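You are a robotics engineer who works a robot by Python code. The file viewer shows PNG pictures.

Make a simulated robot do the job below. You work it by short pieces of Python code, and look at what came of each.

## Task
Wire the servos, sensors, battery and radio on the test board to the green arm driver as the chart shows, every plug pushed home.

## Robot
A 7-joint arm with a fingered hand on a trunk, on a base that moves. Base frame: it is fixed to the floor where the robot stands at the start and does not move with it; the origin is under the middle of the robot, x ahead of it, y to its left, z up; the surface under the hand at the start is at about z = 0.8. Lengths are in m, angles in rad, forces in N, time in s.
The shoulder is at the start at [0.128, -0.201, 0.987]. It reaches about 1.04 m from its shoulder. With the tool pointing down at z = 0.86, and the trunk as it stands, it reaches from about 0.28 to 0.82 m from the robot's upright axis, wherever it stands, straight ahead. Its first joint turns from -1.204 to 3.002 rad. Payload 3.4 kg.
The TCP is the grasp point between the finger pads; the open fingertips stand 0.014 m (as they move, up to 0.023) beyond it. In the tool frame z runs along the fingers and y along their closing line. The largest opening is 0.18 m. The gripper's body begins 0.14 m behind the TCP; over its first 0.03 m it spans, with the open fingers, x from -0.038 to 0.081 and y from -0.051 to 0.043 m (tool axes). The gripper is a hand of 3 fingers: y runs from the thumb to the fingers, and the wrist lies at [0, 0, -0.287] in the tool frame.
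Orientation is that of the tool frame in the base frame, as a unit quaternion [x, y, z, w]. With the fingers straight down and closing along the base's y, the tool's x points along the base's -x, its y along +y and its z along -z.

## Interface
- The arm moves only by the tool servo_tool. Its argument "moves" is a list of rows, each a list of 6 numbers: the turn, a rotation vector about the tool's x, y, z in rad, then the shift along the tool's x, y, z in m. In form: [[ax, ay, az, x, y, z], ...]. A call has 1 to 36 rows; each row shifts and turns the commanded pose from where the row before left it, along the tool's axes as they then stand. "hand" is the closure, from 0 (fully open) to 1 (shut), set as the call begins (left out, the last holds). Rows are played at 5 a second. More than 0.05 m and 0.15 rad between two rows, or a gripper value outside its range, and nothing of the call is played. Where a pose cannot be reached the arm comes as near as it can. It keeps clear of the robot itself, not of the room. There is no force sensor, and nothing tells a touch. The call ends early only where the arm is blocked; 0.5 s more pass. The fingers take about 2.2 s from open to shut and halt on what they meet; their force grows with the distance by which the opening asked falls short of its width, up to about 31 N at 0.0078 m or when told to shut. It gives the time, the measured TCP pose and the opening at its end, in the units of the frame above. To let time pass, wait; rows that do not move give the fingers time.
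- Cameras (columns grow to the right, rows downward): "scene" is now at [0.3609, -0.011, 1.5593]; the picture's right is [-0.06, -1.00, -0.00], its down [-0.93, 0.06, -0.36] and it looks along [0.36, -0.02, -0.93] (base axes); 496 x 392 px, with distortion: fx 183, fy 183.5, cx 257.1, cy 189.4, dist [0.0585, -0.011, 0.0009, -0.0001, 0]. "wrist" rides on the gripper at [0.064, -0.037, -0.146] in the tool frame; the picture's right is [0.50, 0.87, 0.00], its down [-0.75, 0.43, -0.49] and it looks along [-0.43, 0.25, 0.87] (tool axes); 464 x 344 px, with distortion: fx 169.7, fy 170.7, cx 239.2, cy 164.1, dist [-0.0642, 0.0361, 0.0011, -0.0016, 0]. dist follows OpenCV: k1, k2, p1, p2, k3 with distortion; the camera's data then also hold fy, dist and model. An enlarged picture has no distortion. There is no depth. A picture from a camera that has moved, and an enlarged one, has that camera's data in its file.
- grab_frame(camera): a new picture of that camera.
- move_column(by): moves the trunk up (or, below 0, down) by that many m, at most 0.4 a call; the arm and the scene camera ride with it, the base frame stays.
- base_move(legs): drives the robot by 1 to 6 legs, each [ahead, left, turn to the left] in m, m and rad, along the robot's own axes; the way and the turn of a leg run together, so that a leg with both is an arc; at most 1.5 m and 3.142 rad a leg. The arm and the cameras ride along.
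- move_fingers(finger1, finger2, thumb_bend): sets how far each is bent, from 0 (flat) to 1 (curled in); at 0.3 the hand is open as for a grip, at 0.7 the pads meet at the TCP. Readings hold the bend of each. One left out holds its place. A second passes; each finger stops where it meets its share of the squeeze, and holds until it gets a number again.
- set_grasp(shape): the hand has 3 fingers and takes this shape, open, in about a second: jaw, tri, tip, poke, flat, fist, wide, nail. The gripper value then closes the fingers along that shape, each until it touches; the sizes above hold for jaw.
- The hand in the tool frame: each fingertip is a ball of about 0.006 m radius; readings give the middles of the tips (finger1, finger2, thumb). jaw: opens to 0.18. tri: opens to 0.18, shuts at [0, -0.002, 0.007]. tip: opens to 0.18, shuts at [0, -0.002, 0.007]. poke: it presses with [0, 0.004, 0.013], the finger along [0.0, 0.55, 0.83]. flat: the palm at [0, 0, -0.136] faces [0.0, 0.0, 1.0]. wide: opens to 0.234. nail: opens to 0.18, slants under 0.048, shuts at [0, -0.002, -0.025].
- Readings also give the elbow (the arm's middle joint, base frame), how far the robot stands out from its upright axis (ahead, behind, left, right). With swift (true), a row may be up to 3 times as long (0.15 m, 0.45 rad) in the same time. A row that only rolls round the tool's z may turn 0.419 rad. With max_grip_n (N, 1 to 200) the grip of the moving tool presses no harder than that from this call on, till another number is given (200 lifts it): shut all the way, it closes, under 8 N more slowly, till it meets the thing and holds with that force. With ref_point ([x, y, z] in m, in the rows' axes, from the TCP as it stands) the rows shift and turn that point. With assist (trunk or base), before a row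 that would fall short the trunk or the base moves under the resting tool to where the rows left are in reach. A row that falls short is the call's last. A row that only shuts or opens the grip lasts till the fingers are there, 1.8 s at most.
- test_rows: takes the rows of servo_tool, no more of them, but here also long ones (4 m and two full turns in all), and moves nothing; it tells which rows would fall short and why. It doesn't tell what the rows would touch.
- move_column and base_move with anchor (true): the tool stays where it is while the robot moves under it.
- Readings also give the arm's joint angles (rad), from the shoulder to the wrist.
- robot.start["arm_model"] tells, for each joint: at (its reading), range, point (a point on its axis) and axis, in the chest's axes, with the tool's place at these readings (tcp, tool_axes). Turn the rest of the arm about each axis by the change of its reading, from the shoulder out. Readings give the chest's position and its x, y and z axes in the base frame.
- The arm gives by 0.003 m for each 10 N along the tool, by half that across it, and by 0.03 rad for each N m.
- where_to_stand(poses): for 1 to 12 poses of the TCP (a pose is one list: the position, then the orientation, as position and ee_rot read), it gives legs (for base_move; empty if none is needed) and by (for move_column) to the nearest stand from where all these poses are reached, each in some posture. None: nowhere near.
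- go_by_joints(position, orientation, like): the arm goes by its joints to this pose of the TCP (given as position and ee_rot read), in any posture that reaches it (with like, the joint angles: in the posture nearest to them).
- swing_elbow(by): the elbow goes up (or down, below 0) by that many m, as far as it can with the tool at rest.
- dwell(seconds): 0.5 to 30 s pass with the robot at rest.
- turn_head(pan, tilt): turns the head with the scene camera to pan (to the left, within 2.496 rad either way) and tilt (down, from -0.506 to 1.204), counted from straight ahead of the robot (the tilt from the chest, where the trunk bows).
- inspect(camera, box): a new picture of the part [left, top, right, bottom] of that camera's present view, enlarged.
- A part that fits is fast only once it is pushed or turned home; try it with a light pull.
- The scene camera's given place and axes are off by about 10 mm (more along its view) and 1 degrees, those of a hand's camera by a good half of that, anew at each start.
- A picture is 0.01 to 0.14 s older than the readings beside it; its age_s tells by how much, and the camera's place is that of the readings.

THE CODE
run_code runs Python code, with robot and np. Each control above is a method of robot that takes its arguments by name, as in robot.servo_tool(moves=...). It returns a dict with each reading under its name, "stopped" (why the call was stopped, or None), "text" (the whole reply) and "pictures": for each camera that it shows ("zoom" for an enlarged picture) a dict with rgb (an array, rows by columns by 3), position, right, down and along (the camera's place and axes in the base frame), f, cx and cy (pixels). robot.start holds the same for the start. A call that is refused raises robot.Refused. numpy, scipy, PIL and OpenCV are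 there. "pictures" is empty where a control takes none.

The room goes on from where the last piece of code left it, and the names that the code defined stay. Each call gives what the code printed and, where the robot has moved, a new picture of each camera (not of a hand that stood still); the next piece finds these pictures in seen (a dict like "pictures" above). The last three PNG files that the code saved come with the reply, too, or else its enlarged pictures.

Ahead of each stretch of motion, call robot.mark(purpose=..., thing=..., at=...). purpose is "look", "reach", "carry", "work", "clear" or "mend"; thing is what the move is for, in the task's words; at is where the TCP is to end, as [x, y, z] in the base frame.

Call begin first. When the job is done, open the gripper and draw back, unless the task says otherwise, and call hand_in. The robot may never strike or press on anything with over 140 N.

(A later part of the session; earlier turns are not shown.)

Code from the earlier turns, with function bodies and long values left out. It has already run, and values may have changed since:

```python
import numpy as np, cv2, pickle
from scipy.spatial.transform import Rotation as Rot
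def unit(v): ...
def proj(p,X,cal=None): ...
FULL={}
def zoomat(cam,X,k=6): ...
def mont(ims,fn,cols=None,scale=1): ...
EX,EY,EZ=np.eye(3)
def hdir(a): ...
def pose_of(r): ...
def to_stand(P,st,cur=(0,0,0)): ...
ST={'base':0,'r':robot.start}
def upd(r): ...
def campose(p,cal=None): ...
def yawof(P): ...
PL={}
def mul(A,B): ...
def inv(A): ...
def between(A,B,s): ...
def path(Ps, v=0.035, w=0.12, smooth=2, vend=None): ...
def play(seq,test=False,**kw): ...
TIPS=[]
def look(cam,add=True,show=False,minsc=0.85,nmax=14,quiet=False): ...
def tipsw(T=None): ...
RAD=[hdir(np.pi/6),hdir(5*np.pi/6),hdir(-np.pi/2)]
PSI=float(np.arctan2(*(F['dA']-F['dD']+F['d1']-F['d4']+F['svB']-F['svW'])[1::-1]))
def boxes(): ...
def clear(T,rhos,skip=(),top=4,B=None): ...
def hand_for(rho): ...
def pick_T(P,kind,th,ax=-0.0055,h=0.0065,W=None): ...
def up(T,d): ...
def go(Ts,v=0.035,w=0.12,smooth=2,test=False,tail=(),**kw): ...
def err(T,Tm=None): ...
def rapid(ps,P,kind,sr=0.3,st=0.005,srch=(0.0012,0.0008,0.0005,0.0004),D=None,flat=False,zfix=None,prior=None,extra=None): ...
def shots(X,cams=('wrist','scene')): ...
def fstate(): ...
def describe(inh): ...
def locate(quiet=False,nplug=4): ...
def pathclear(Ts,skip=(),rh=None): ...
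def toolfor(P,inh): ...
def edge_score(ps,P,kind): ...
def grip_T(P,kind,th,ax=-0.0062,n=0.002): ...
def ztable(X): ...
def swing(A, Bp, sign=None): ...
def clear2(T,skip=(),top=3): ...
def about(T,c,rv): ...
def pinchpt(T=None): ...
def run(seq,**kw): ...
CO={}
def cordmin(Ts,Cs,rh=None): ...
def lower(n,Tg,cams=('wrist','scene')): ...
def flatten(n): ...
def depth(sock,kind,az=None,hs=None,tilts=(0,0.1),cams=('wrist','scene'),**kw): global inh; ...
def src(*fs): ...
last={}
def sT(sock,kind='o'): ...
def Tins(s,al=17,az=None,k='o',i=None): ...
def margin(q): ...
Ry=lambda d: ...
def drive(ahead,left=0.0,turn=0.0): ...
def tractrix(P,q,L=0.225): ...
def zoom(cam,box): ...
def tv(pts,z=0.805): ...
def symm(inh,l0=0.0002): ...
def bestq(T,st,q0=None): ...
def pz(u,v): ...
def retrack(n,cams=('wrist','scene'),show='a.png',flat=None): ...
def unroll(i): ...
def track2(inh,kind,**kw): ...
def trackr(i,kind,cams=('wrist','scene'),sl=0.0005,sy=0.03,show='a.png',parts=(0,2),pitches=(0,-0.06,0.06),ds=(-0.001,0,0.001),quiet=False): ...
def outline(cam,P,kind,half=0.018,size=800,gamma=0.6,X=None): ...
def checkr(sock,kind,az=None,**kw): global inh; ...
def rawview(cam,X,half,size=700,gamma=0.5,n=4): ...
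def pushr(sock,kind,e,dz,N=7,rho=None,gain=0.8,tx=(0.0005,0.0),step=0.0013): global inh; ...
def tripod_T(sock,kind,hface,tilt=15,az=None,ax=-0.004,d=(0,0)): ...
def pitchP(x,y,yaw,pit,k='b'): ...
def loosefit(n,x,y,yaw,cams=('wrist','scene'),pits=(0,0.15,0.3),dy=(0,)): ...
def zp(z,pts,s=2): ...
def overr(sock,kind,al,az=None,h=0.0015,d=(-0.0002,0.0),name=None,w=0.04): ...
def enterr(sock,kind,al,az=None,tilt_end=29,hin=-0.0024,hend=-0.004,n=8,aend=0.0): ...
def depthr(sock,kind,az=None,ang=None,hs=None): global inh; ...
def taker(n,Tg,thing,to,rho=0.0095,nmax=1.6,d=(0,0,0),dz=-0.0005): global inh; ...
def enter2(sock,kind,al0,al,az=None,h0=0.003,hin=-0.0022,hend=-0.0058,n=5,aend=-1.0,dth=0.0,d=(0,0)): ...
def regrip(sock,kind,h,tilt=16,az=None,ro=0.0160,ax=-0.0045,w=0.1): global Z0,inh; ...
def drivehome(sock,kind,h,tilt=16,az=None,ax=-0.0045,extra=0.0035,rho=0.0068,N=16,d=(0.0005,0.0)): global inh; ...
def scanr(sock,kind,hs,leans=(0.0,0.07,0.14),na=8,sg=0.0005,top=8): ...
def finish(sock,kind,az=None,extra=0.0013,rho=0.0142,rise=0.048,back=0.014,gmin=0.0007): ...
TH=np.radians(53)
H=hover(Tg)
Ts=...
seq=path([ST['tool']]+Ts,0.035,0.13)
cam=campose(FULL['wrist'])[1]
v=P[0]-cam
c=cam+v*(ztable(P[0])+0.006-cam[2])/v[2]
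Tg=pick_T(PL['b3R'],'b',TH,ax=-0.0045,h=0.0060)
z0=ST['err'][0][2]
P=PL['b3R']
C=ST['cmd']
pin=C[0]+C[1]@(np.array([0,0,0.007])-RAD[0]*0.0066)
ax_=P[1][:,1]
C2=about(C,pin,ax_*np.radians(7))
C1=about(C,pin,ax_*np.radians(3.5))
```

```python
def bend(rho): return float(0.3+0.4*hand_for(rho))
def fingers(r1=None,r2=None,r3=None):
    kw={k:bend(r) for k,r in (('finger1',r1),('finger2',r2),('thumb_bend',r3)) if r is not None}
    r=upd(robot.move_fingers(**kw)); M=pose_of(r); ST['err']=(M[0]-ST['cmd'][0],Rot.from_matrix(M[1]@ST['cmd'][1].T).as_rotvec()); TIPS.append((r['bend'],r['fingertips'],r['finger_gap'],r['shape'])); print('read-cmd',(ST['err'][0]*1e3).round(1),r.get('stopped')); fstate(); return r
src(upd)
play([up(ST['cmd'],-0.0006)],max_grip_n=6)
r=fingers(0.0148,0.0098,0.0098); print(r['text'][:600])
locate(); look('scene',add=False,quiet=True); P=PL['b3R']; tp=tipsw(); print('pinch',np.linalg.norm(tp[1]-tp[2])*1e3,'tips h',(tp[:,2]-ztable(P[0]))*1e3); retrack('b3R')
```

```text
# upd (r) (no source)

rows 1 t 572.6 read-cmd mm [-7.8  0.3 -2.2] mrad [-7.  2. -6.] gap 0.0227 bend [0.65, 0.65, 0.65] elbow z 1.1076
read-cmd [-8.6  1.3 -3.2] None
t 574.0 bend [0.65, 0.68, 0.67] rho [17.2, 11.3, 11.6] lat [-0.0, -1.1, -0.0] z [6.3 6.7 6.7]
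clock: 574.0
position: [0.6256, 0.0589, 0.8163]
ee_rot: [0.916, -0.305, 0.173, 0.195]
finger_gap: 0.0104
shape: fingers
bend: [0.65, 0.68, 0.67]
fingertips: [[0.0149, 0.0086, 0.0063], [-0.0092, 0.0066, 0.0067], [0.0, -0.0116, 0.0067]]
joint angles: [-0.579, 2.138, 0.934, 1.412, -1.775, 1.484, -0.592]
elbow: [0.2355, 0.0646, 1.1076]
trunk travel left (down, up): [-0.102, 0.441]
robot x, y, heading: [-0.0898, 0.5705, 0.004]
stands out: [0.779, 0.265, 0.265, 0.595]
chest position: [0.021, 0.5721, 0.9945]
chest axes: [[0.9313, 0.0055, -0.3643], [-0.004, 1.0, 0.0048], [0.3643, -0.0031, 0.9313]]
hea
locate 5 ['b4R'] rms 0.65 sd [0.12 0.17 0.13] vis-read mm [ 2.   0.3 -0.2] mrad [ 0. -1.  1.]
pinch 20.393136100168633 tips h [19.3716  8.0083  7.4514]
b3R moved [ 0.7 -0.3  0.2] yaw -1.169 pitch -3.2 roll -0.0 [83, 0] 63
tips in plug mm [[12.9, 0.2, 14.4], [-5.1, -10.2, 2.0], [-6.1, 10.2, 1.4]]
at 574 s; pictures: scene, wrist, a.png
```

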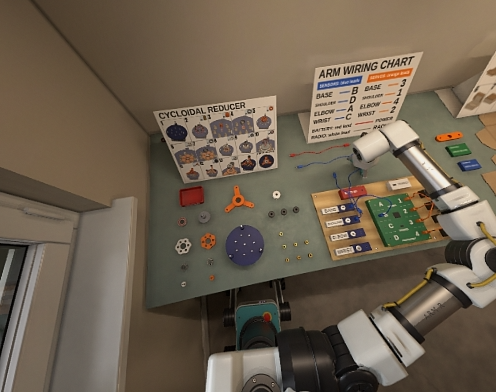

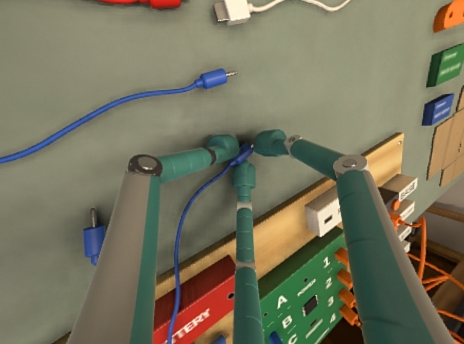

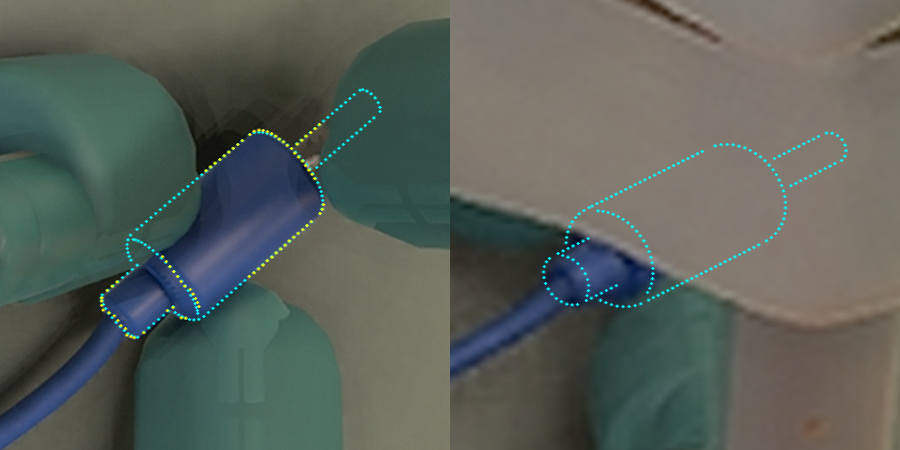

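```python
P=PL.pop('b3R'); ST['was']=P; inh=unroll(mul(inv(ST['tool']),P)); describe(inh); i0=inh
robot.mark(purpose='mend',thing='lift the dropped blue ELBOW lead clear of the sensors',at=[0.655,-0.01,1.08])
go([up(ST['tool'],0.035)],v=0.010,w=0.06); fstate()
locate(); look('scene',add=False,quiet=True); inh=trackr(inh,'b',sl=0.0003,sy=0.03,pitches=(0,-0.06,0.06,0.12,-0.12)); tp=tipsw(); print('pinch',round(np.linalg.norm(tp[1]-tp[2])*1e3,1),end=' '); describe(inh)
```

```text
theta 56.6 z in plug [ 0.55  0.   -0.83] tips in plug mm [[12.9, 0.2, 14.4], [-5.1, -10.2, 2.0], [-6.1, 10.2, 1.4]]
rows 6 t 575.8 read-cmd mm [-6.   1.1 -3.2] mrad [-6.  5. -4.] gap 0.0108 bend [0.65, 0.68, 0.67] elbow z 1.1177
t 575.8 bend [0.65, 0.68, 0.67] rho [17.2, 10.4, 11.6] lat [-0.0, -1.2, -0.0] z [6.3 7.  6.7]
locate 4 ['batT', 'radT', 'b4R', 'r1R'] rms 0.49 sd [0.13 0.18 0.12] vis-read mm [ 0.  -0.2 -0.9] mrad [1. 0. 2.]
fits [(85, [2.1, 0.2, -2.0]), (85, [2.0, 0.1, -2.4]), (85, [2.0, 0.1, -2.4]), (84, [2.0, 0.2, -2.3]), (84, [2.1, 0.2, -2.0])] [81, 44]
pinch 19.7 theta 55.5 z in plug [ 0.57 -0.04 -0.82] tips in plug mm [[11.9, -1.0, 16.4], [-5.9, -9.5, 3.7], [-6.1, 10.2, 3.0]]
at 576 s; pictures: scene, wrist, a.png
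```

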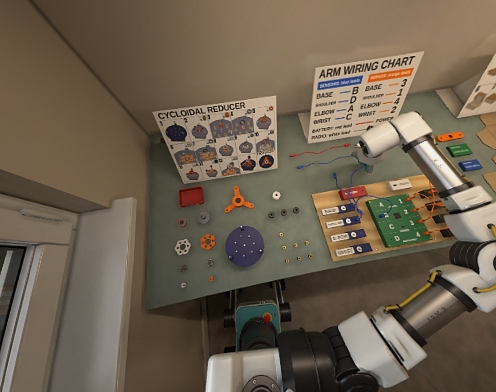

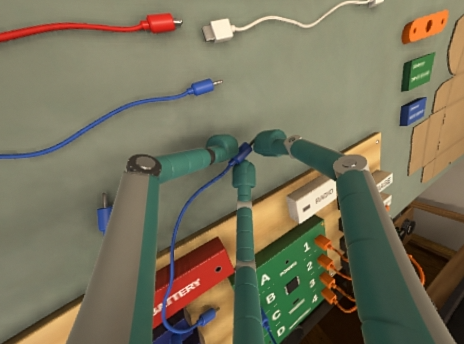

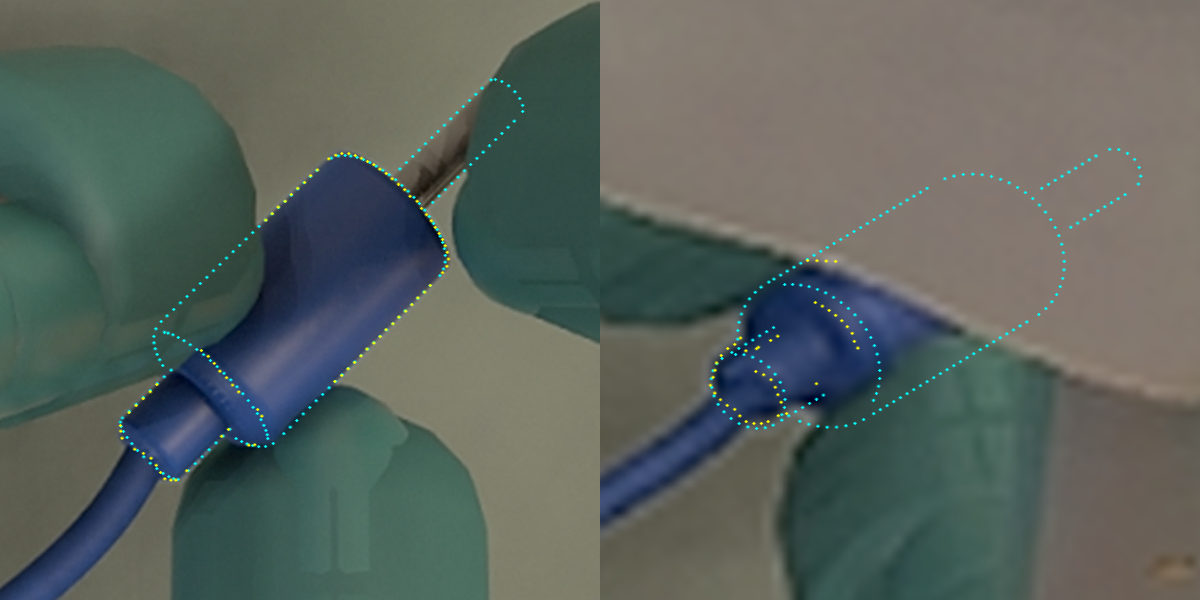

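```python
for sl in (0.0003,0.002):
    i1=trackr(i0,'b',cams=('wrist',),sl=sl,sy=0.03,pitches=(0,-0.06,0.06)); describe(i1); print(((i1[0]-i0[0])@i0[1]*1e3).round(2))
P=mul(ST['tool'],i1)
mont([outline('wrist',P,'b',0.022,700),outline('scene',P,'b',0.022,700)],'a.png')
```

```text
fits [(65, [2.1, 0.3, -2.2]), (65, [2.1, 0.3, -2.2]), (65, [2.1, 0.3, -2.1]), (64, [2.1, 0.3, -2.1]), (64, [2.1, 0.3, -2.2])] [84]
theta 55.1 z in plug [ 0.57 -0.04 -0.82] tips in plug mm [[11.9, -1.2, 16.2], [-5.7, -9.6, 3.4], [-6.0, 10.0, 2.7]]
[ 0.48  0.55 -1.5 ]
fits [(65, [2.1, 0.3, -2.2]), (65, [2.1, 0.2, -2.1]), (64, [2.0, 0.3, -2.2]), (64, [2.1, 0.2, -2.2]), (64, [2.1, 0.2, -2.2])] [84]
theta 55.3 z in plug [ 0.57 -0.04 -0.82] tips in plug mm [[11.9, -1.1, 16.3], [-5.8, -9.6, 3.5], [-6.1, 10.1, 2.8]]
[ 0.55  0.5  -1.62]
at 576 s; pictures: a.png
```

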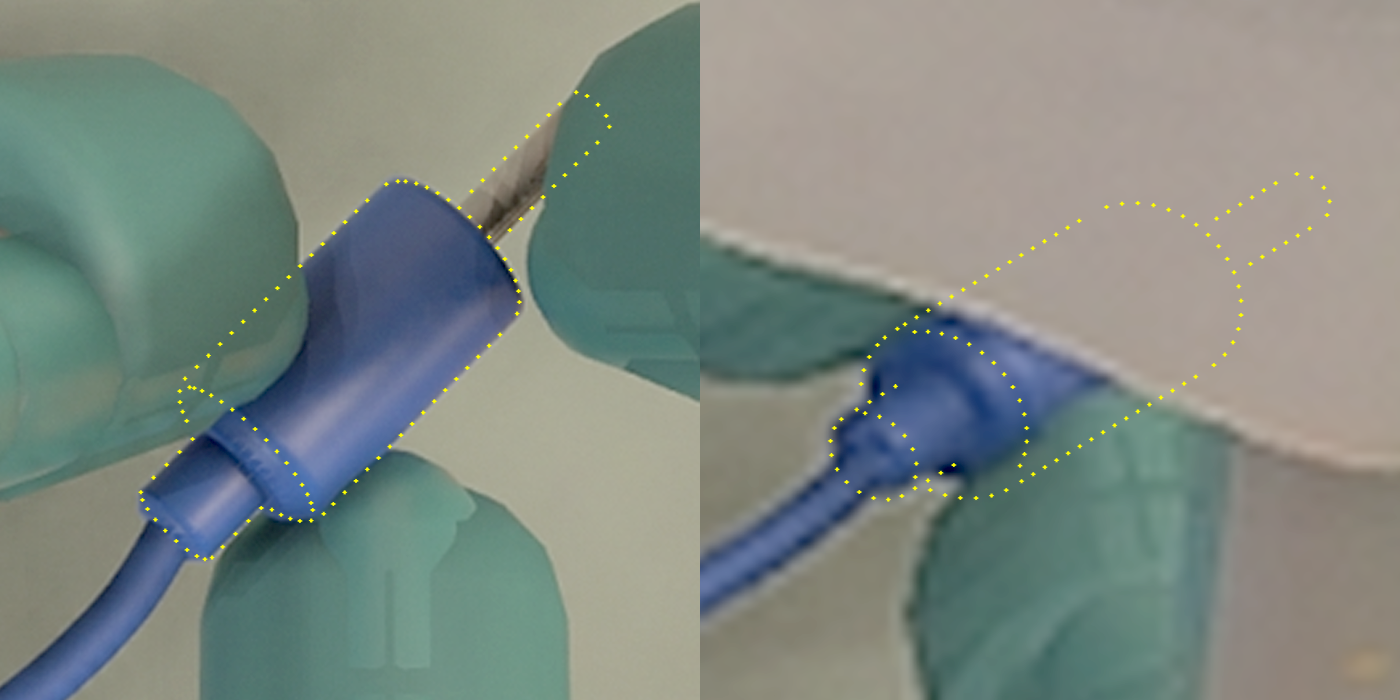

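```python
LOS=unit(i0[0]-np.array([0.064,-0.037,-0.146]))
def noax(i,ref):
    v=unit(i[0]-np.array([0.064,-0.037,-0.146])); a=ref[1][:,0]; t=-((i[0]-ref[0])@a)/(v@a); return (i[0]+v*t,i[1])
inh=noax(i1,i0); describe(inh)
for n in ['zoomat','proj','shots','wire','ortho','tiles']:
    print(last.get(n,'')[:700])
c,R,h=boxes()['radio']; V=np.array([c+R@(h*[a,b,1]) for a,b in ((1,1),(1,-1),(-1,-1),(-1,1))]); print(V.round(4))
def marks(cam,X,pts,half=0.03,size=700,gamma=0.8):
    p=zoomat(cam,X,6); R,t=campose(p); ppm=p['f']/((X-t)@R[:,2]); c=proj(p,X); kk=size/(2*half*ppm)
    M=np.array([[kk,0,size/2-kk*c[0]],[0,kk,size/2-kk*c[1]]]); a=cv2.warpAffine(np.ascontiguousarray(p['rgb']),M,(size,size),flags=cv2.INTER_CUBIC); a=np.clip(255*(a/255.)**gamma,0,255).astype(np.uint8)
    for q in proj(p,np.array(pts))*kk+M[:,2]: cv2.circle(a,(int(round(q[0])),int(round(q[1]))),1,(255,0,0),-1)
    return a
E=np.concatenate([np.linspace(a,b,21) for a,b in zip(V,np.roll(V,1,0))])
mont([marks('wrist',V[0],E,0.04),marks('scene',V[0],E,0.04)],'a.png')
```

```text
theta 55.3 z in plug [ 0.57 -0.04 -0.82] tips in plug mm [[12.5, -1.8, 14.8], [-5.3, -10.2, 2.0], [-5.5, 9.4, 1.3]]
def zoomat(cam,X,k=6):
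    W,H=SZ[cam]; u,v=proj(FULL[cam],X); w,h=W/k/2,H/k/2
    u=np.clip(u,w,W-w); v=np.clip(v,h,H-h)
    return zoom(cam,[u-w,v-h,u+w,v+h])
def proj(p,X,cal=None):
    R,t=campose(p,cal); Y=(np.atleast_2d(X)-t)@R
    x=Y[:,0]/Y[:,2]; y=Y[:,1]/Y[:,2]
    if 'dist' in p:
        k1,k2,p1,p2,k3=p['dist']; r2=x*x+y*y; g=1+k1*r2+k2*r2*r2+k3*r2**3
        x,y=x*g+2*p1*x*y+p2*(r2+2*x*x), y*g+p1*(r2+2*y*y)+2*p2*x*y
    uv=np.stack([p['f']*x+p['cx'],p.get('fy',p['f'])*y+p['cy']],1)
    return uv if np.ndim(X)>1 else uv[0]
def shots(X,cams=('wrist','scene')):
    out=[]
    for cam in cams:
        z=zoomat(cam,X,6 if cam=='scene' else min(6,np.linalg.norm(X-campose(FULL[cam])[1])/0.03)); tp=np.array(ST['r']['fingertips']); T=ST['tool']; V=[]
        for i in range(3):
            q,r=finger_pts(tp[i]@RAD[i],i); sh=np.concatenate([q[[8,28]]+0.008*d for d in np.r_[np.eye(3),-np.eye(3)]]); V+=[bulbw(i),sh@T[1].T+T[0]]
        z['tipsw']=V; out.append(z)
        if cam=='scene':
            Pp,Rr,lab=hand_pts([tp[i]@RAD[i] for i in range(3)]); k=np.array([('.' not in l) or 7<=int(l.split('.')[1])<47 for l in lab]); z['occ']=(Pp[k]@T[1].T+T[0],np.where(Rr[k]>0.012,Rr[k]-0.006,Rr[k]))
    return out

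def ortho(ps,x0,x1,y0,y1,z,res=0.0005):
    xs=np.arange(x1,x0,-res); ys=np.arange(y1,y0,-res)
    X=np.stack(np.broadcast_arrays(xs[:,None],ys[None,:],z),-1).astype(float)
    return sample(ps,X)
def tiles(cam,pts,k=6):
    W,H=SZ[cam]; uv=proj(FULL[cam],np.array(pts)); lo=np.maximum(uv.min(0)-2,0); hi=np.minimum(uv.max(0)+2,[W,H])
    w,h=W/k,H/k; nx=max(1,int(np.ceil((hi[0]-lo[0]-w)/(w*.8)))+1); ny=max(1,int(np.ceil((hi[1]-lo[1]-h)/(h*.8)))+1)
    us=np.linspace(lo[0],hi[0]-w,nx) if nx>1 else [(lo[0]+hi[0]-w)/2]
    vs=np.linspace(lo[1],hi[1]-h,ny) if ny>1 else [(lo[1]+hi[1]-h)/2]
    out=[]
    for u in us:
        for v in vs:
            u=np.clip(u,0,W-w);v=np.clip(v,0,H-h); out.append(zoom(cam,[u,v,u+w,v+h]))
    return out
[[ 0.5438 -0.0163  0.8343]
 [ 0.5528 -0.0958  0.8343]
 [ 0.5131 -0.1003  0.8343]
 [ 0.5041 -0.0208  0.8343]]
at 576 s; pictures: a.png
```

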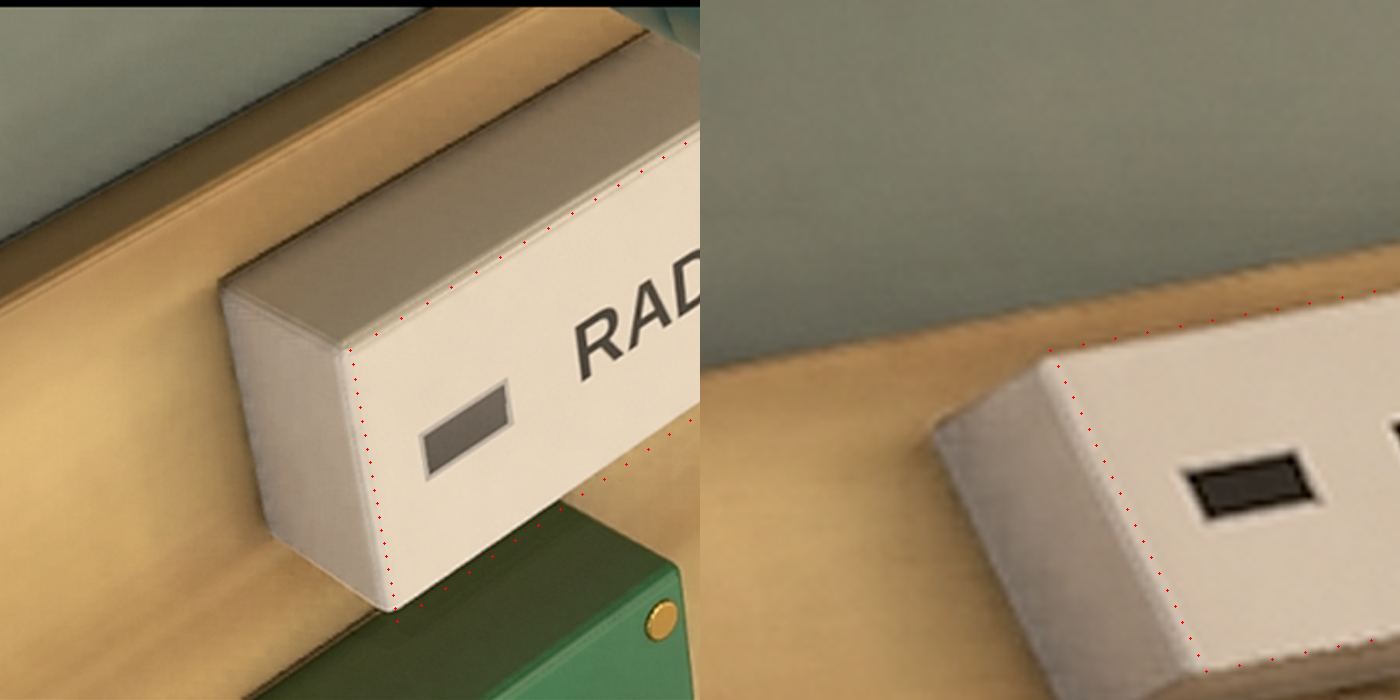

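```python
APEX=np.array([0.5436,-0.0163,0.8343])
def restP(yaw,h,inh,inside=0.0008,apex=APEX,W=0.012):
    a=hdir(yaw); R=np.stack([a,np.cross(EZ,a),EZ],1); tp=np.array(ST['r']['fingertips']); axp=float(((tp[1]+tp[2])/2-inh[0])@inh[1][:,0])
    return apex+a*(inside-axp)+EZ*(W/2+h),R
YW=PSI-np.radians(133)
Tr=toolfor(restP(YW,0.003,inh),inh); A=ST['tool']; f,an,ro=swing(A,Tr); print(np.degrees([an,ro]))
Ts=[(A[0]+[-0.012,-0.02,0.022],f(0.25)),(Tr[0]+[0.012,0.012,0.022],f(0.9)),up(Tr,0.007),Tr]
Cs=[CO[k] for k in CO if k!='b3']
print(pathclear(Ts),cordmin(Ts,Cs),go(Ts,test=True),clear2(up(Tr,-0.0075)))
cur=None
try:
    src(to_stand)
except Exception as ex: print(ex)
```

```text
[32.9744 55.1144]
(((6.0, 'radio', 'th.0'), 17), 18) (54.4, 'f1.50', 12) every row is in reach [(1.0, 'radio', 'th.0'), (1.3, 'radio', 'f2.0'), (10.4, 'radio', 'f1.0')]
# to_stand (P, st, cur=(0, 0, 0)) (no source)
at 576 s; pictures: scene, wrist
```

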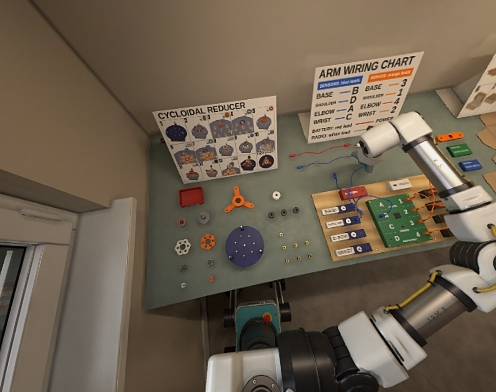

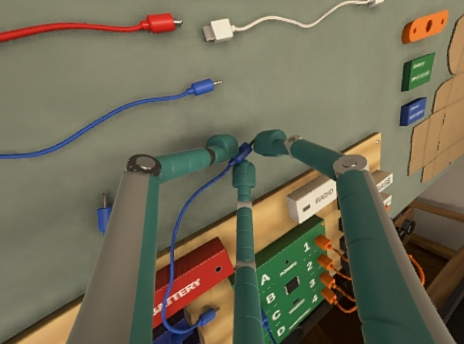

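```python
Tr=toolfor(restP(YW,0.003,inh,inside=0.0004),inh); Ts=[(A[0]+[-0.012,-0.02,0.022],f(0.25)),(Tr[0]+[0.012,0.012,0.022],f(0.9)),up(Tr,0.007),Tr]
robot.mark(purpose='mend',thing='seat the blue plug deeper in the pinch on the radio corner',at=[float(x) for x in Tr[0]-EZ*0.007])
go(Ts,v=0.025,w=0.12); fstate(); locate(); look('scene',add=False,quiet=True); err(Tr)
i1=trackr(inh,'b',cams=('wrist',),sl=0.002,sy=0.03); describe(i1); i2=noax(i1,i0); describe(i2)
P=mul(ST['tool'],i2); print('apex in plug',((APEX-P[0])@P[1]*1e3).round(1),'pitch',np.degrees(np.arcsin(P[1][2,0])))
mont([marks('wrist',APEX,E,0.03),marks('scene',APEX,E,0.03)],'a.png'); mont([outline('wrist',P,'b',0.022,600),outline('scene',P,'b',0.022,600)],'b.png')
```

```text
rows 12 t 578.8 read-cmd mm [-7.1 -0.  -0.4] mrad [-3.  8. -2.] gap 0.0108 bend [0.65, 0.68, 0.67] elbow z 1.1121
t 578.8 bend [0.65, 0.68, 0.67] rho [17.2, 10.4, 11.6] lat [-0.0, -1.2, -0.0] z [6.3 7.  6.7]
locate 7 [] rms 0.75 sd [0.17 0.18 0.26] vis-read mm [ 0.3 -0.2 -3.2] mrad [0. 2. 0.]
tool-aim mm [-0.86 -1.08  0.44] mrad [-5.  3.  0.]
fits [(62, [-0.4, 0.4, -1.9]), (61, [-0.4, 0.3, -1.8]), (61, [-0.4, 0.3, -1.9]), (61, [-0.5, 0.4, -1.9]), (61, [-0.3, 0.4, -1.8])] [94]
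theta 51.8 z in plug [ 0.62 -0.03 -0.78] tips in plug mm [[11.5, -1.4, 15.9], [-5.2, -10.3, 2.1], [-5.9, 9.3, 1.4]]
theta 51.8 z in plug [ 0.62 -0.03 -0.78] tips in plug mm [[11.5, -1.5, 15.8], [-5.2, -10.4, 2.0], [-5.8, 9.3, 1.2]]
apex in plug [-6.7 -0.2 -9.6] pitch -3.2328179522074776
at 579 s; pictures: scene, wrist, a.png, b.png
```

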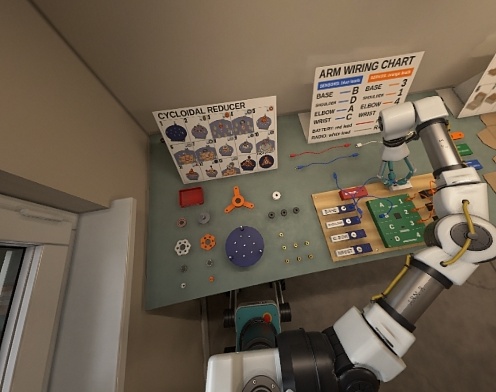

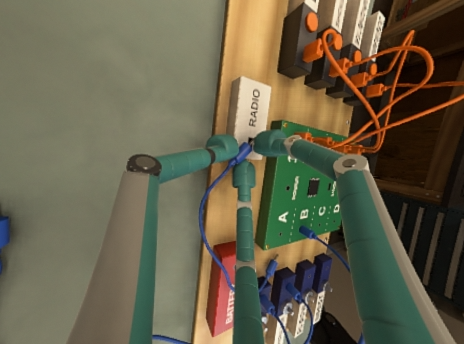

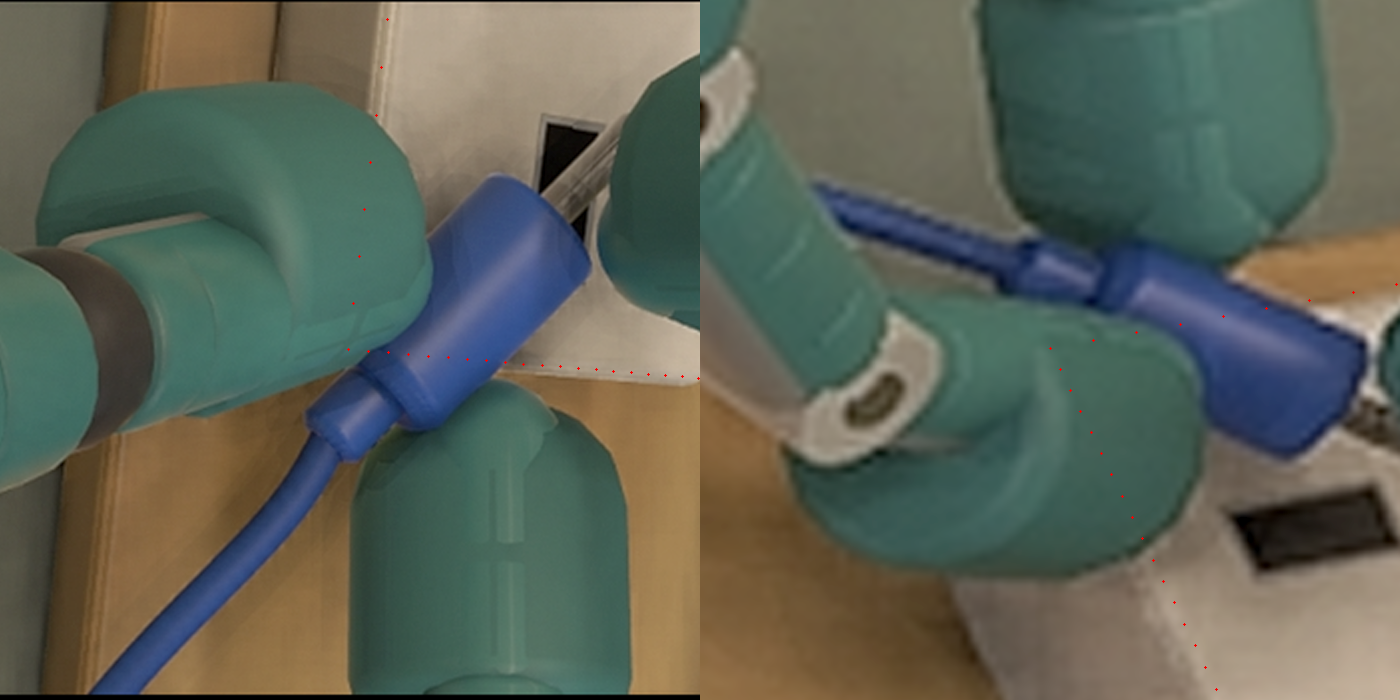

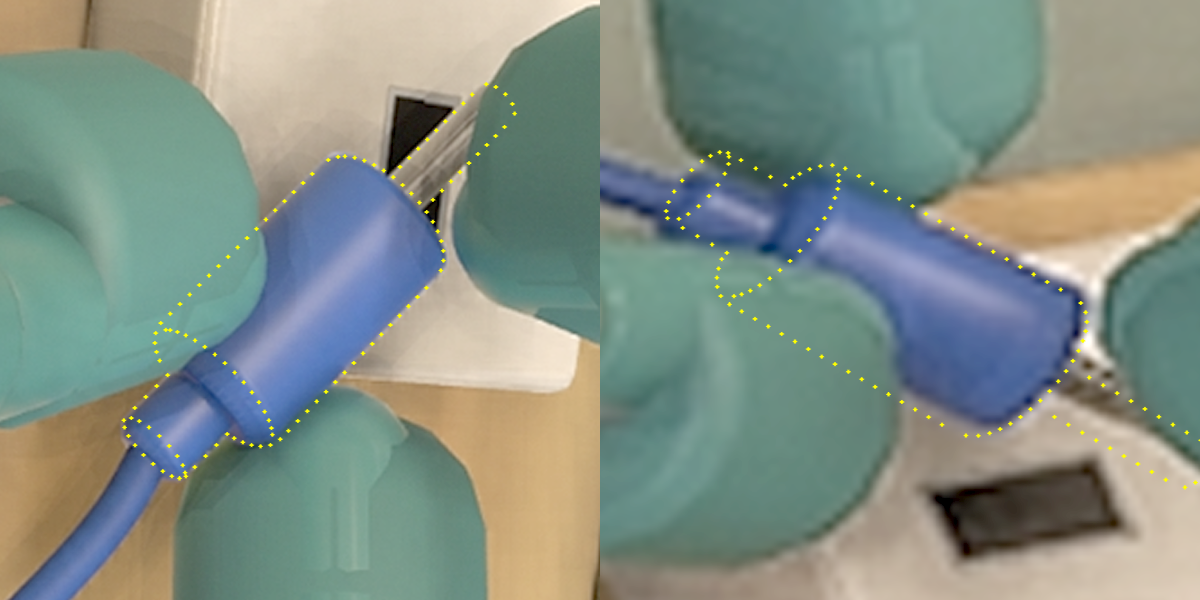

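```python
i3=trackr(i2,'b',sl=0.001,sy=0.05,pitches=(0,-0.06,0.06,0.12,-0.12)); describe(i3)
P=mul(ST['tool'],i3); print('apex in plug',((APEX-P[0])@P[1]*1e3).round(1),'pitch',np.degrees(np.arcsin(P[1][2,0])),'yaw',np.degrees(yawof(P)-PSI))
mont([outline('wrist',P,'b',0.022,600),outline('scene',P,'b',0.022,600)],'b.png')
```

```text
fits [(103, [0.6, -0.5, 1.9]), (102, [0.4, -0.3, 1.3]), (101, [0.2, -0.2, 0.9]), (100, [0.2, -0.2, 0.9]), (100, [0.2, -0.1, 0.8])] [82, 54]
theta 53.7 z in plug [ 0.59 -0.03 -0.8 ] tips in plug mm [[12.1, -1.8, 15.0], [-5.2, -10.4, 1.8], [-5.6, 9.3, 1.1]]
apex in plug [-7.  -0.1 -9.7] pitch -1.3592814241877718 yaw -133.39474183504325
at 579 s; pictures: a.png, b.png
```

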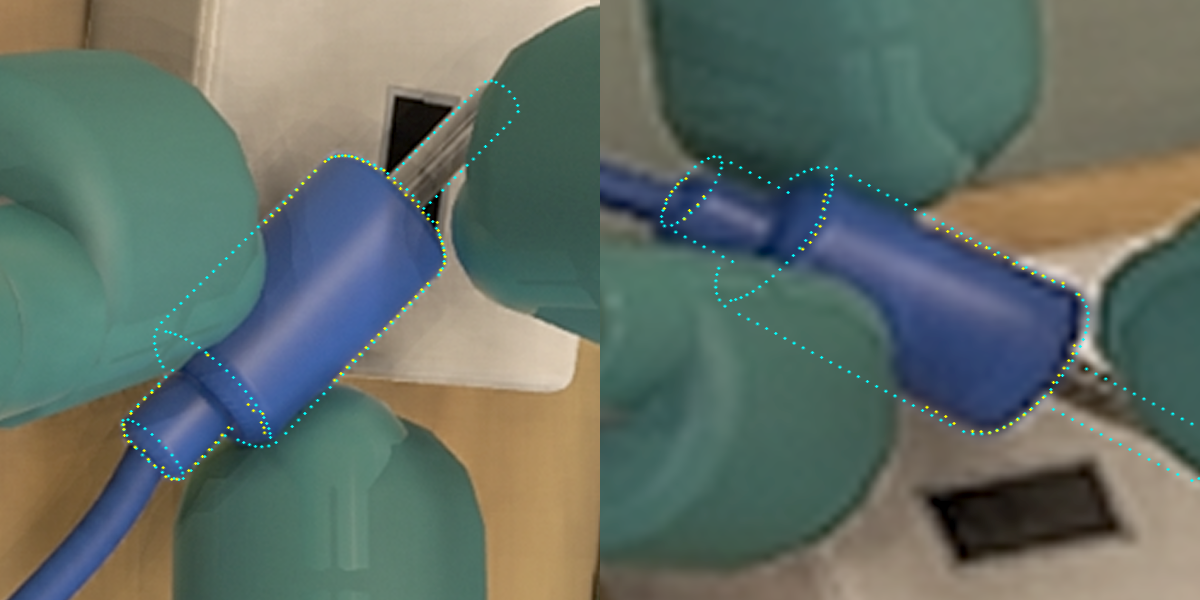

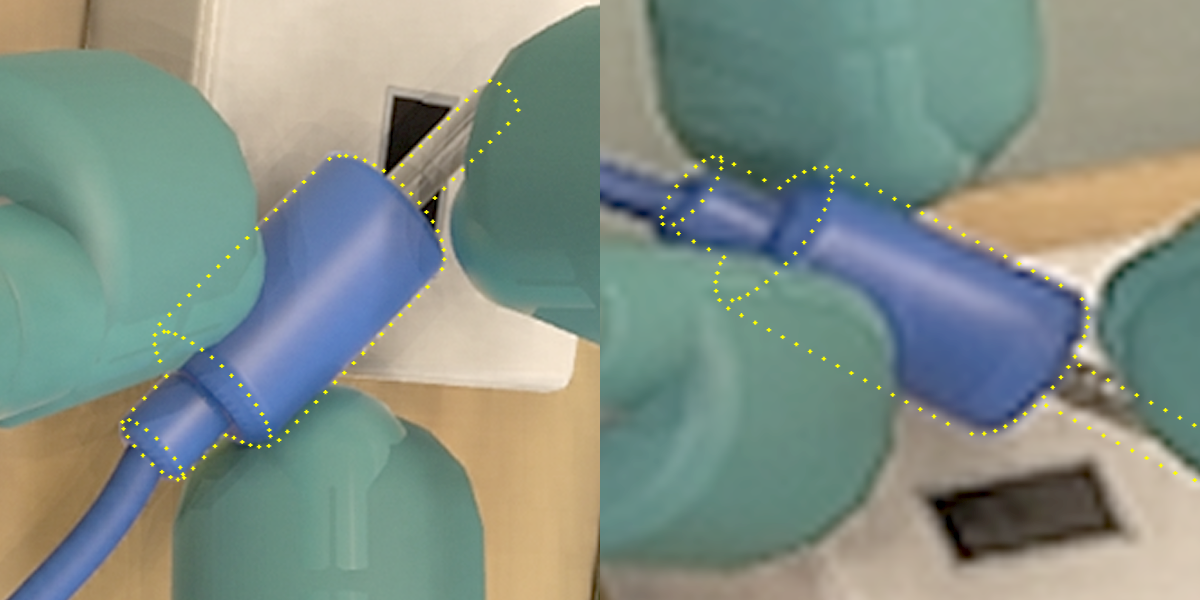

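```python
inh=i3; z0=ST['err'][0][2]
T0=toolfor(restP(YW,0.0,inh,inside=0.0002),inh)
run([up(T0,0.002),up(T0,0.0006),up(T0,-0.0005)]); print('give',(ST['err'][0][2]-z0)*1e3)
run([up(T0,-z) for z in (0.0017,0.003,0.0042,0.0054)],max_grip_n=3.5); print('give',(ST['err'][0][2]-z0)*1e3); fstate()
locate(); look('scene',add=False,quiet=True); Pr=restP(YW,0,inh,inside=0.0002); inh2=trackr(mul(inv(ST['tool']),Pr),'b',sl=0.001,sy=0.05,pitches=(0,-0.06,0.06,0.12,-0.12)); describe(inh2)
P=mul(ST['tool'],inh2); print('apex in plug',((APEX-P[0])@P[1]*1e3).round(1),'pitch',np.degrees(np.arcsin(P[1][2,0])),'tips over top',(tipsw()[:,2]-APEX[2])*1e3)
mont([outline('wrist',P,'b',0.022,600),outline('scene',P,'b',0.022,600)],'a.png')
```

```text
rows 3 t 579.8 read-cmd mm [-6.1 -1.3 -2.5] mrad [-2.  5. -4.] gap 0.0108 bend [0.65, 0.68, 0.67] elbow z 1.1152
give -2.0219471218403395
rows 4 t 581.2 read-cmd mm [-7.5 -0.3 -4.5] mrad [-2.  5. -4.] gap 0.0099 bend [0.65, 0.67, 0.67] elbow z 1.1076
give -4.021947121840341
t 581.2 bend [0.65, 0.67, 0.67] rho [17.2, 12.1, 11.2] lat [-0.0, 0.4, 0.1] z [6.3 7.7 5.3]
locate 7 [] rms 0.51 sd [0.16 0.15 0.22] vis-read mm [-0.6 -0.3 -0.5] mrad [ 2. -1.  3.]
fits [(69, [1.1, 0.4, -4.7]), (67, [-2.1, 4.8, 2.2]), (65, [-2.5, 5.6, 0.5]), (60, [2.6, -0.5, -10.9]), (60, [1.4, 0.2, -7.1])] [25, 79]
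theta 55.7 z in plug [ 0.56 -0.01 -0.83] tips in plug mm [[13.9, -0.7, 9.9], [-5.0, -10.7, -4.6], [-5.3, 9.3, -2.1]]
apex in plug [-5.4  1.1 -3.7] pitch 1.79979348812609 tips over top [14.2322 -0.8534  1.6744]
at 581 s; pictures: scene, wrist, a.png
```

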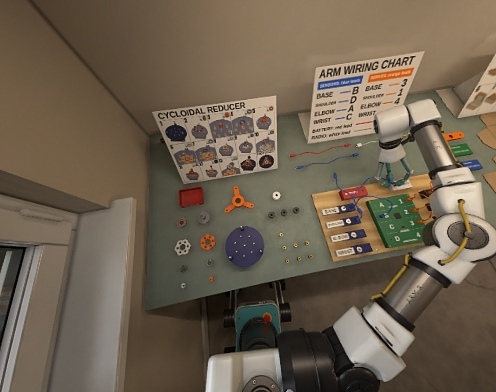

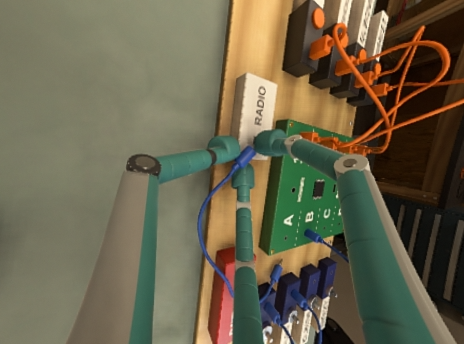

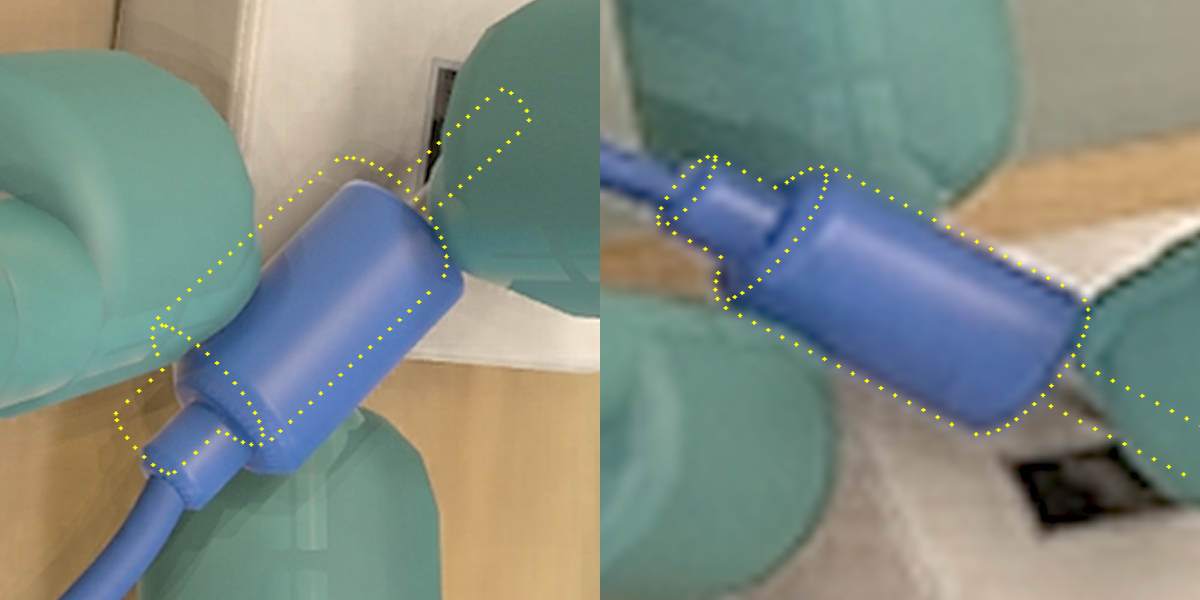

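```python
def wide(i,kind='b',cams=('wrist','scene'),offs=None,pits=(0,0.1,-0.1),sl=0.003):
    P0=mul(ST['tool'],i); ps=shots(P0[0],cams); ST['parts']=(0,2); out=[]
    for p in ps: p.pop('occ',None)
    for o in offs or [(0,0,0),(0,0,0.002),(0,-0.001,0.002),(0,-0.001,0.004),(0,0.001,0.002),(0,-0.002,0.001),(0,0,-0.002)]:
        for pt in pits:
            S=about((P0[0]+P0[1]@np.array(o),P0[1]),P0[0],P0[1][:,1]*pt); Pc,info,E=rapid(ps,S,kind,sr=0.2,st=0.004); out.append((edge_score(ps,Pc,kind),Pc,info))
    out.sort(key=lambda a:-a[0]); print([(round(o[0]),((o[1][0]-P0[0])@P0[1]*1e3).round(1).tolist(),o[2]['n']) for o in out[:5]])
    Q=out[0][1]; mont([outline(c,Q,kind,0.022,600) for c in cams],'a.png'); return unroll(mul(inv(ST['tool']),Q))
inh2=wide(inh2); describe(inh2); P=mul(ST['tool'],inh2); print('apex in plug',((APEX-P[0])@P[1]*1e3).round(1),'pitch',np.degrees(np.arcsin(P[1][2,0])))
print(ST['r']['trunk travel left (down, up)'],ST['r']['chest position'])
```

```text
[(103, [-0.8, -1.7, 2.1], [77, 75]), (103, [-0.8, -1.7, 2.1], [64, 76]), (103, [-0.8, -1.7, 2.1], [76, 76]), (103, [-0.8, -1.7, 2.1], [64, 74]), (102, [-0.8, -1.7, 2.1], [74, 78])]
theta 53.7 z in plug [ 0.59 -0.03 -0.81] tips in plug mm [[14.4, 0.4, 8.3], [-4.3, -8.8, -6.8], [-3.9, 11.2, -4.4]]
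apex in plug [-4.3  3.  -6. ] pitch -0.23155886523109576
[-0.102, 0.441] [0.0243, 0.5732, 0.9935]
at 581 s; pictures: a.png
```

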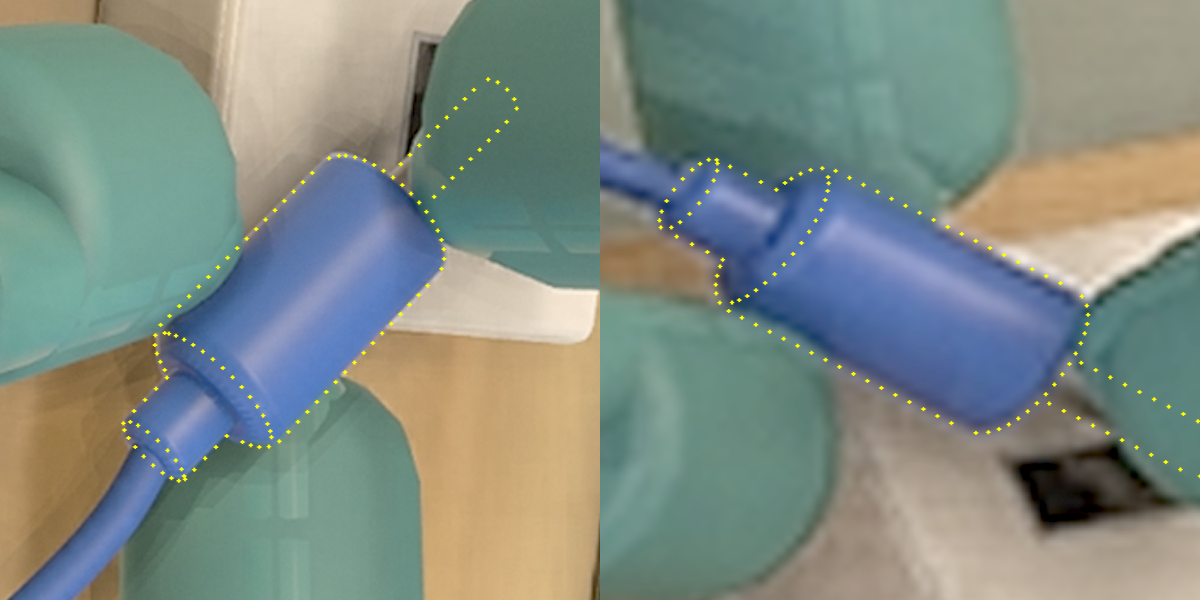

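```python
PL['b3R']=(P[0],P[1]); Tg=grip_T(P,'b',np.radians(47),ax=-0.0048,n=-0.0023); print(((Tg[0]-ST['tool'][0])@P[1]*1e3).round(1),clear(Tg,[0.014]*3,skip=('b3R',),top=2))
fingers(None,0.0138,0.0138)
A=ST['tool']; run([between(A,Tg,0.5),Tg]); fstate(); locate(); look('scene',add=False,quiet=True); err(Tg)
i=wide(mul(inv(ST['tool']),P),offs=[(0,0,0),(0,0,0.001),(0,0.001,0),(0,-0.001,0),(-0.002,0,0),(0.002,0,0)]); describe(i); P=mul(ST['tool'],i); print('apex in plug',((APEX-P[0])@P[1]*1e3).round(1),'pitch',np.degrees(np.arcsin(P[1][2,0])))
```

```text
[-1.6 -1.4  4.2] [(2.0, 'radio', 'th.0'), (21.8, 'board', 'f2.47')]
read-cmd [-6.2 -0.1 -3.4] None
t 582.3 bend [0.65, 0.66, 0.66] rho [18.3, 15.0, 15.1] lat [-0.2, -0.4, 0.1] z [7.6 7.7 7. ]
rows 2 t 583.3 read-cmd mm [-7.4 -0.1 -2.6] mrad [-7.  7. -6.] gap 0.0135 bend [0.65, 0.66, 0.66] elbow z 1.1154
t 583.3 bend [0.65, 0.66, 0.66] rho [18.3, 15.0, 15.1] lat [-0.2, -0.4, 0.1] z [7.6 7.7 7. ]
locate 7 [] rms 0.44 sd [0.17 0.16 0.23] vis-read mm [-0.7 -0.7 -1.7] mrad [ 4. -1. -0.]
tool-aim mm [ 0.02 -0.18  0.77] mrad [-2.  2. -5.]
[(127, [-1.1, 0.3, -0.3], [104, 90]), (125, [-1.2, 0.3, -0.2], [110, 89]), (121, [-1.2, 0.4, -0.1], [110, 90]), (119, [-1.3, 0.5, 0.0], [105, 86]), (119, [-1.3, 0.5, -0.0], [110, 87])]
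theta 45.5 z in plug [ 0.7  -0.11 -0.71] tips in plug mm [[14.4, -2.3, 15.9], [-5.4, -12.7, -2.2], [-2.0, 13.4, -1.9]]
apex in plug [-2.5  3.  -5.8] pitch -2.1583851052247995
at 583 s; pictures: scene, wrist, a.png
```

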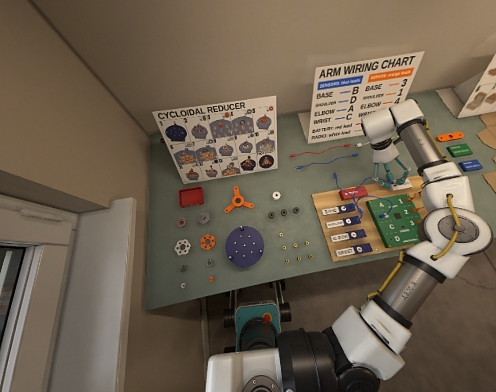

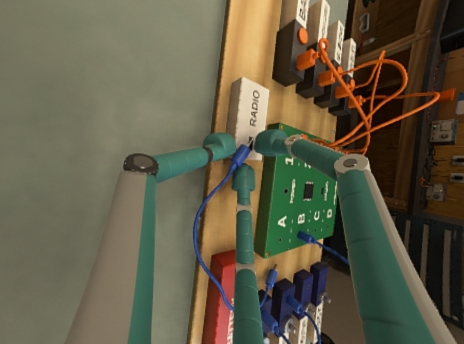

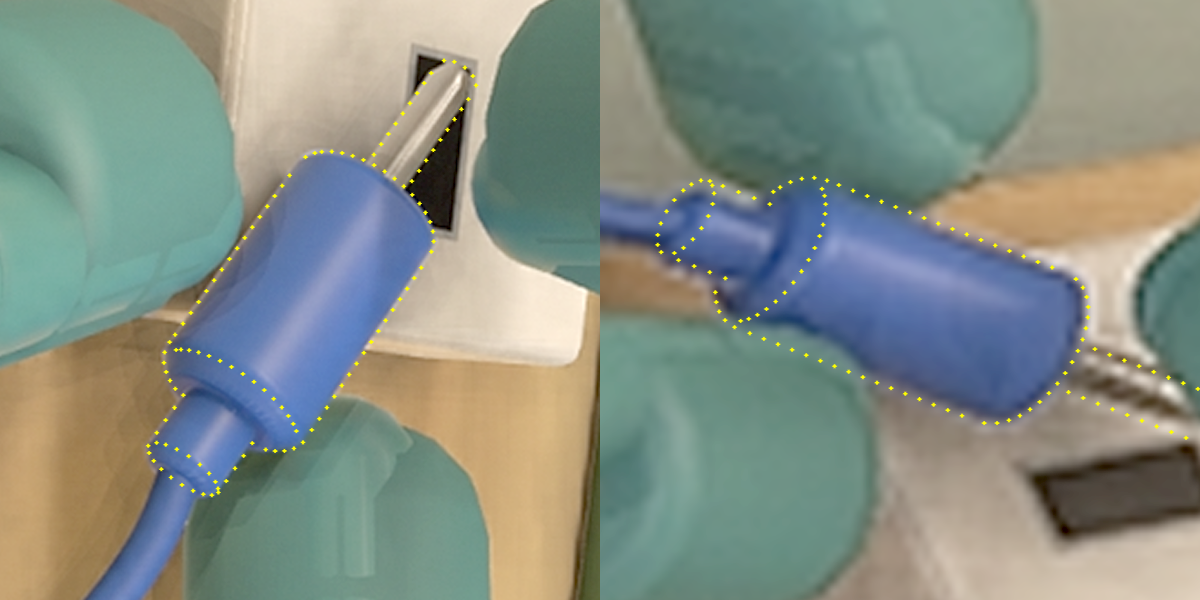

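```python
P=pitchP(P[0][0],P[0][1],yawof(P),0.0); P=(np.r_[P[0][:2],mul(ST['tool'],i)[0][2]],P[1]); PL['b3R']=P
Tg=grip_T(P,'b',np.radians(46),ax=-0.0050,n=-0.0023); print(((Tg[0]-ST['tool'][0])@P[1]*1e3).round(1),clear(Tg,[0.0125]*3,skip=('b3R',),top=2))
A=ST['tool']; run([between(A,Tg,0.6),Tg]); locate(); look('scene',add=False,quiet=True); err(Tg)
i=wide(mul(inv(ST['tool']),P),offs=[(0,0,0),(0,0,0.001),(0,0.001,0),(0,-0.001,0),(-0.002,0,0),(0.002,0,0)]); describe(i); P=mul(ST['tool'],i); q=(tipsw()-P[0])@P[1]*1e3
if -3.6<q[1:,2].mean()<-1.2 and -8<q[1:,0].mean()<-4 and abs(q[1,1]+q[2,1])<3:
    play([ST['cmd']],hand=hand_for(0.0095),max_grip_n=7); fstate(); locate(); look('scene',add=False,quiet=True)
    inh=wide(mul(inv(ST['tool']),P),offs=[(0,0,0),(0,0,0.001),(0,0.001,0),(0,-0.001,0),(-0.001,0,0),(0.001,0,0)]); describe(inh); PL.pop('b3R')
```

```text
[-1.7 -0.3 -1.1] [(2.4, 'radio', 'th.0'), (21.8, 'board', 'f2.47')]
rows 2 t 584.4 read-cmd mm [-7.4 -1.  -3.8] mrad [-1.  5. -3.] gap 0.0135 bend [0.65, 0.66, 0.66] elbow z 1.1185
locate 8 [] rms 0.47 sd [0.09 0.12 0.15] vis-read mm [-0.   0.9 -0.1] mrad [-0. -0.  0.]
tool-aim mm [0.58 0.62 0.35] mrad [ 3. -0.  4.]
[(152, [0.2, 0.4, -0.1], [120, 95]), (152, [0.2, 0.4, -0.1], [117, 95]), (151, [0.2, 0.4, -0.0], [123, 94]), (151, [0.2, 0.4, -0.0], [127, 93]), (150, [0.2, 0.5, -0.1], [126, 94])]
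theta 45.7 z in plug [ 0.7  -0.02 -0.71] tips in plug mm [[12.2, -0.4, 15.1], [-6.3, -13.1, -2.8], [-6.2, 13.2, -2.5]]
rows 1 t 585.6 read-cmd mm [-7.1 -0.6 -3.4] mrad [-1.  5. -3.] gap 0.0129 bend [0.69, 0.68, 0.67] elbow z 1.1185
t 585.6 bend [0.69, 0.68, 0.67] rho [9.6, 11.1, 9.2] lat [0.4, -1.6, 0.2] z [5.2 6.6 6.3]
locate 8 [] rms 0.66 sd [0.1  0.13 0.15] vis-read mm [-0.2  0.7 -0.1] mrad [ 1. -0.  1.]
[(45, [0.3, -0.7, 1.2], [39, 46]), (45, [0.7, -0.5, 1.0], [36, 43]), (45, [0.2, -0.6, 1.2], [38, 45]), (44, [0.5, -0.7, 1.0], [43, 49]), (43, [0.6, -0.4, 0.8], [34, 42])]
theta 42.5 z in plug [ 0.74 -0.07 -0.67] tips in plug mm [[3.1, -0.1, 10.1], [-6.0, -9.3, -1.0], [-4.7, 9.1, -1.0]]
at 586 s; pictures: scene, wrist, a.png
```

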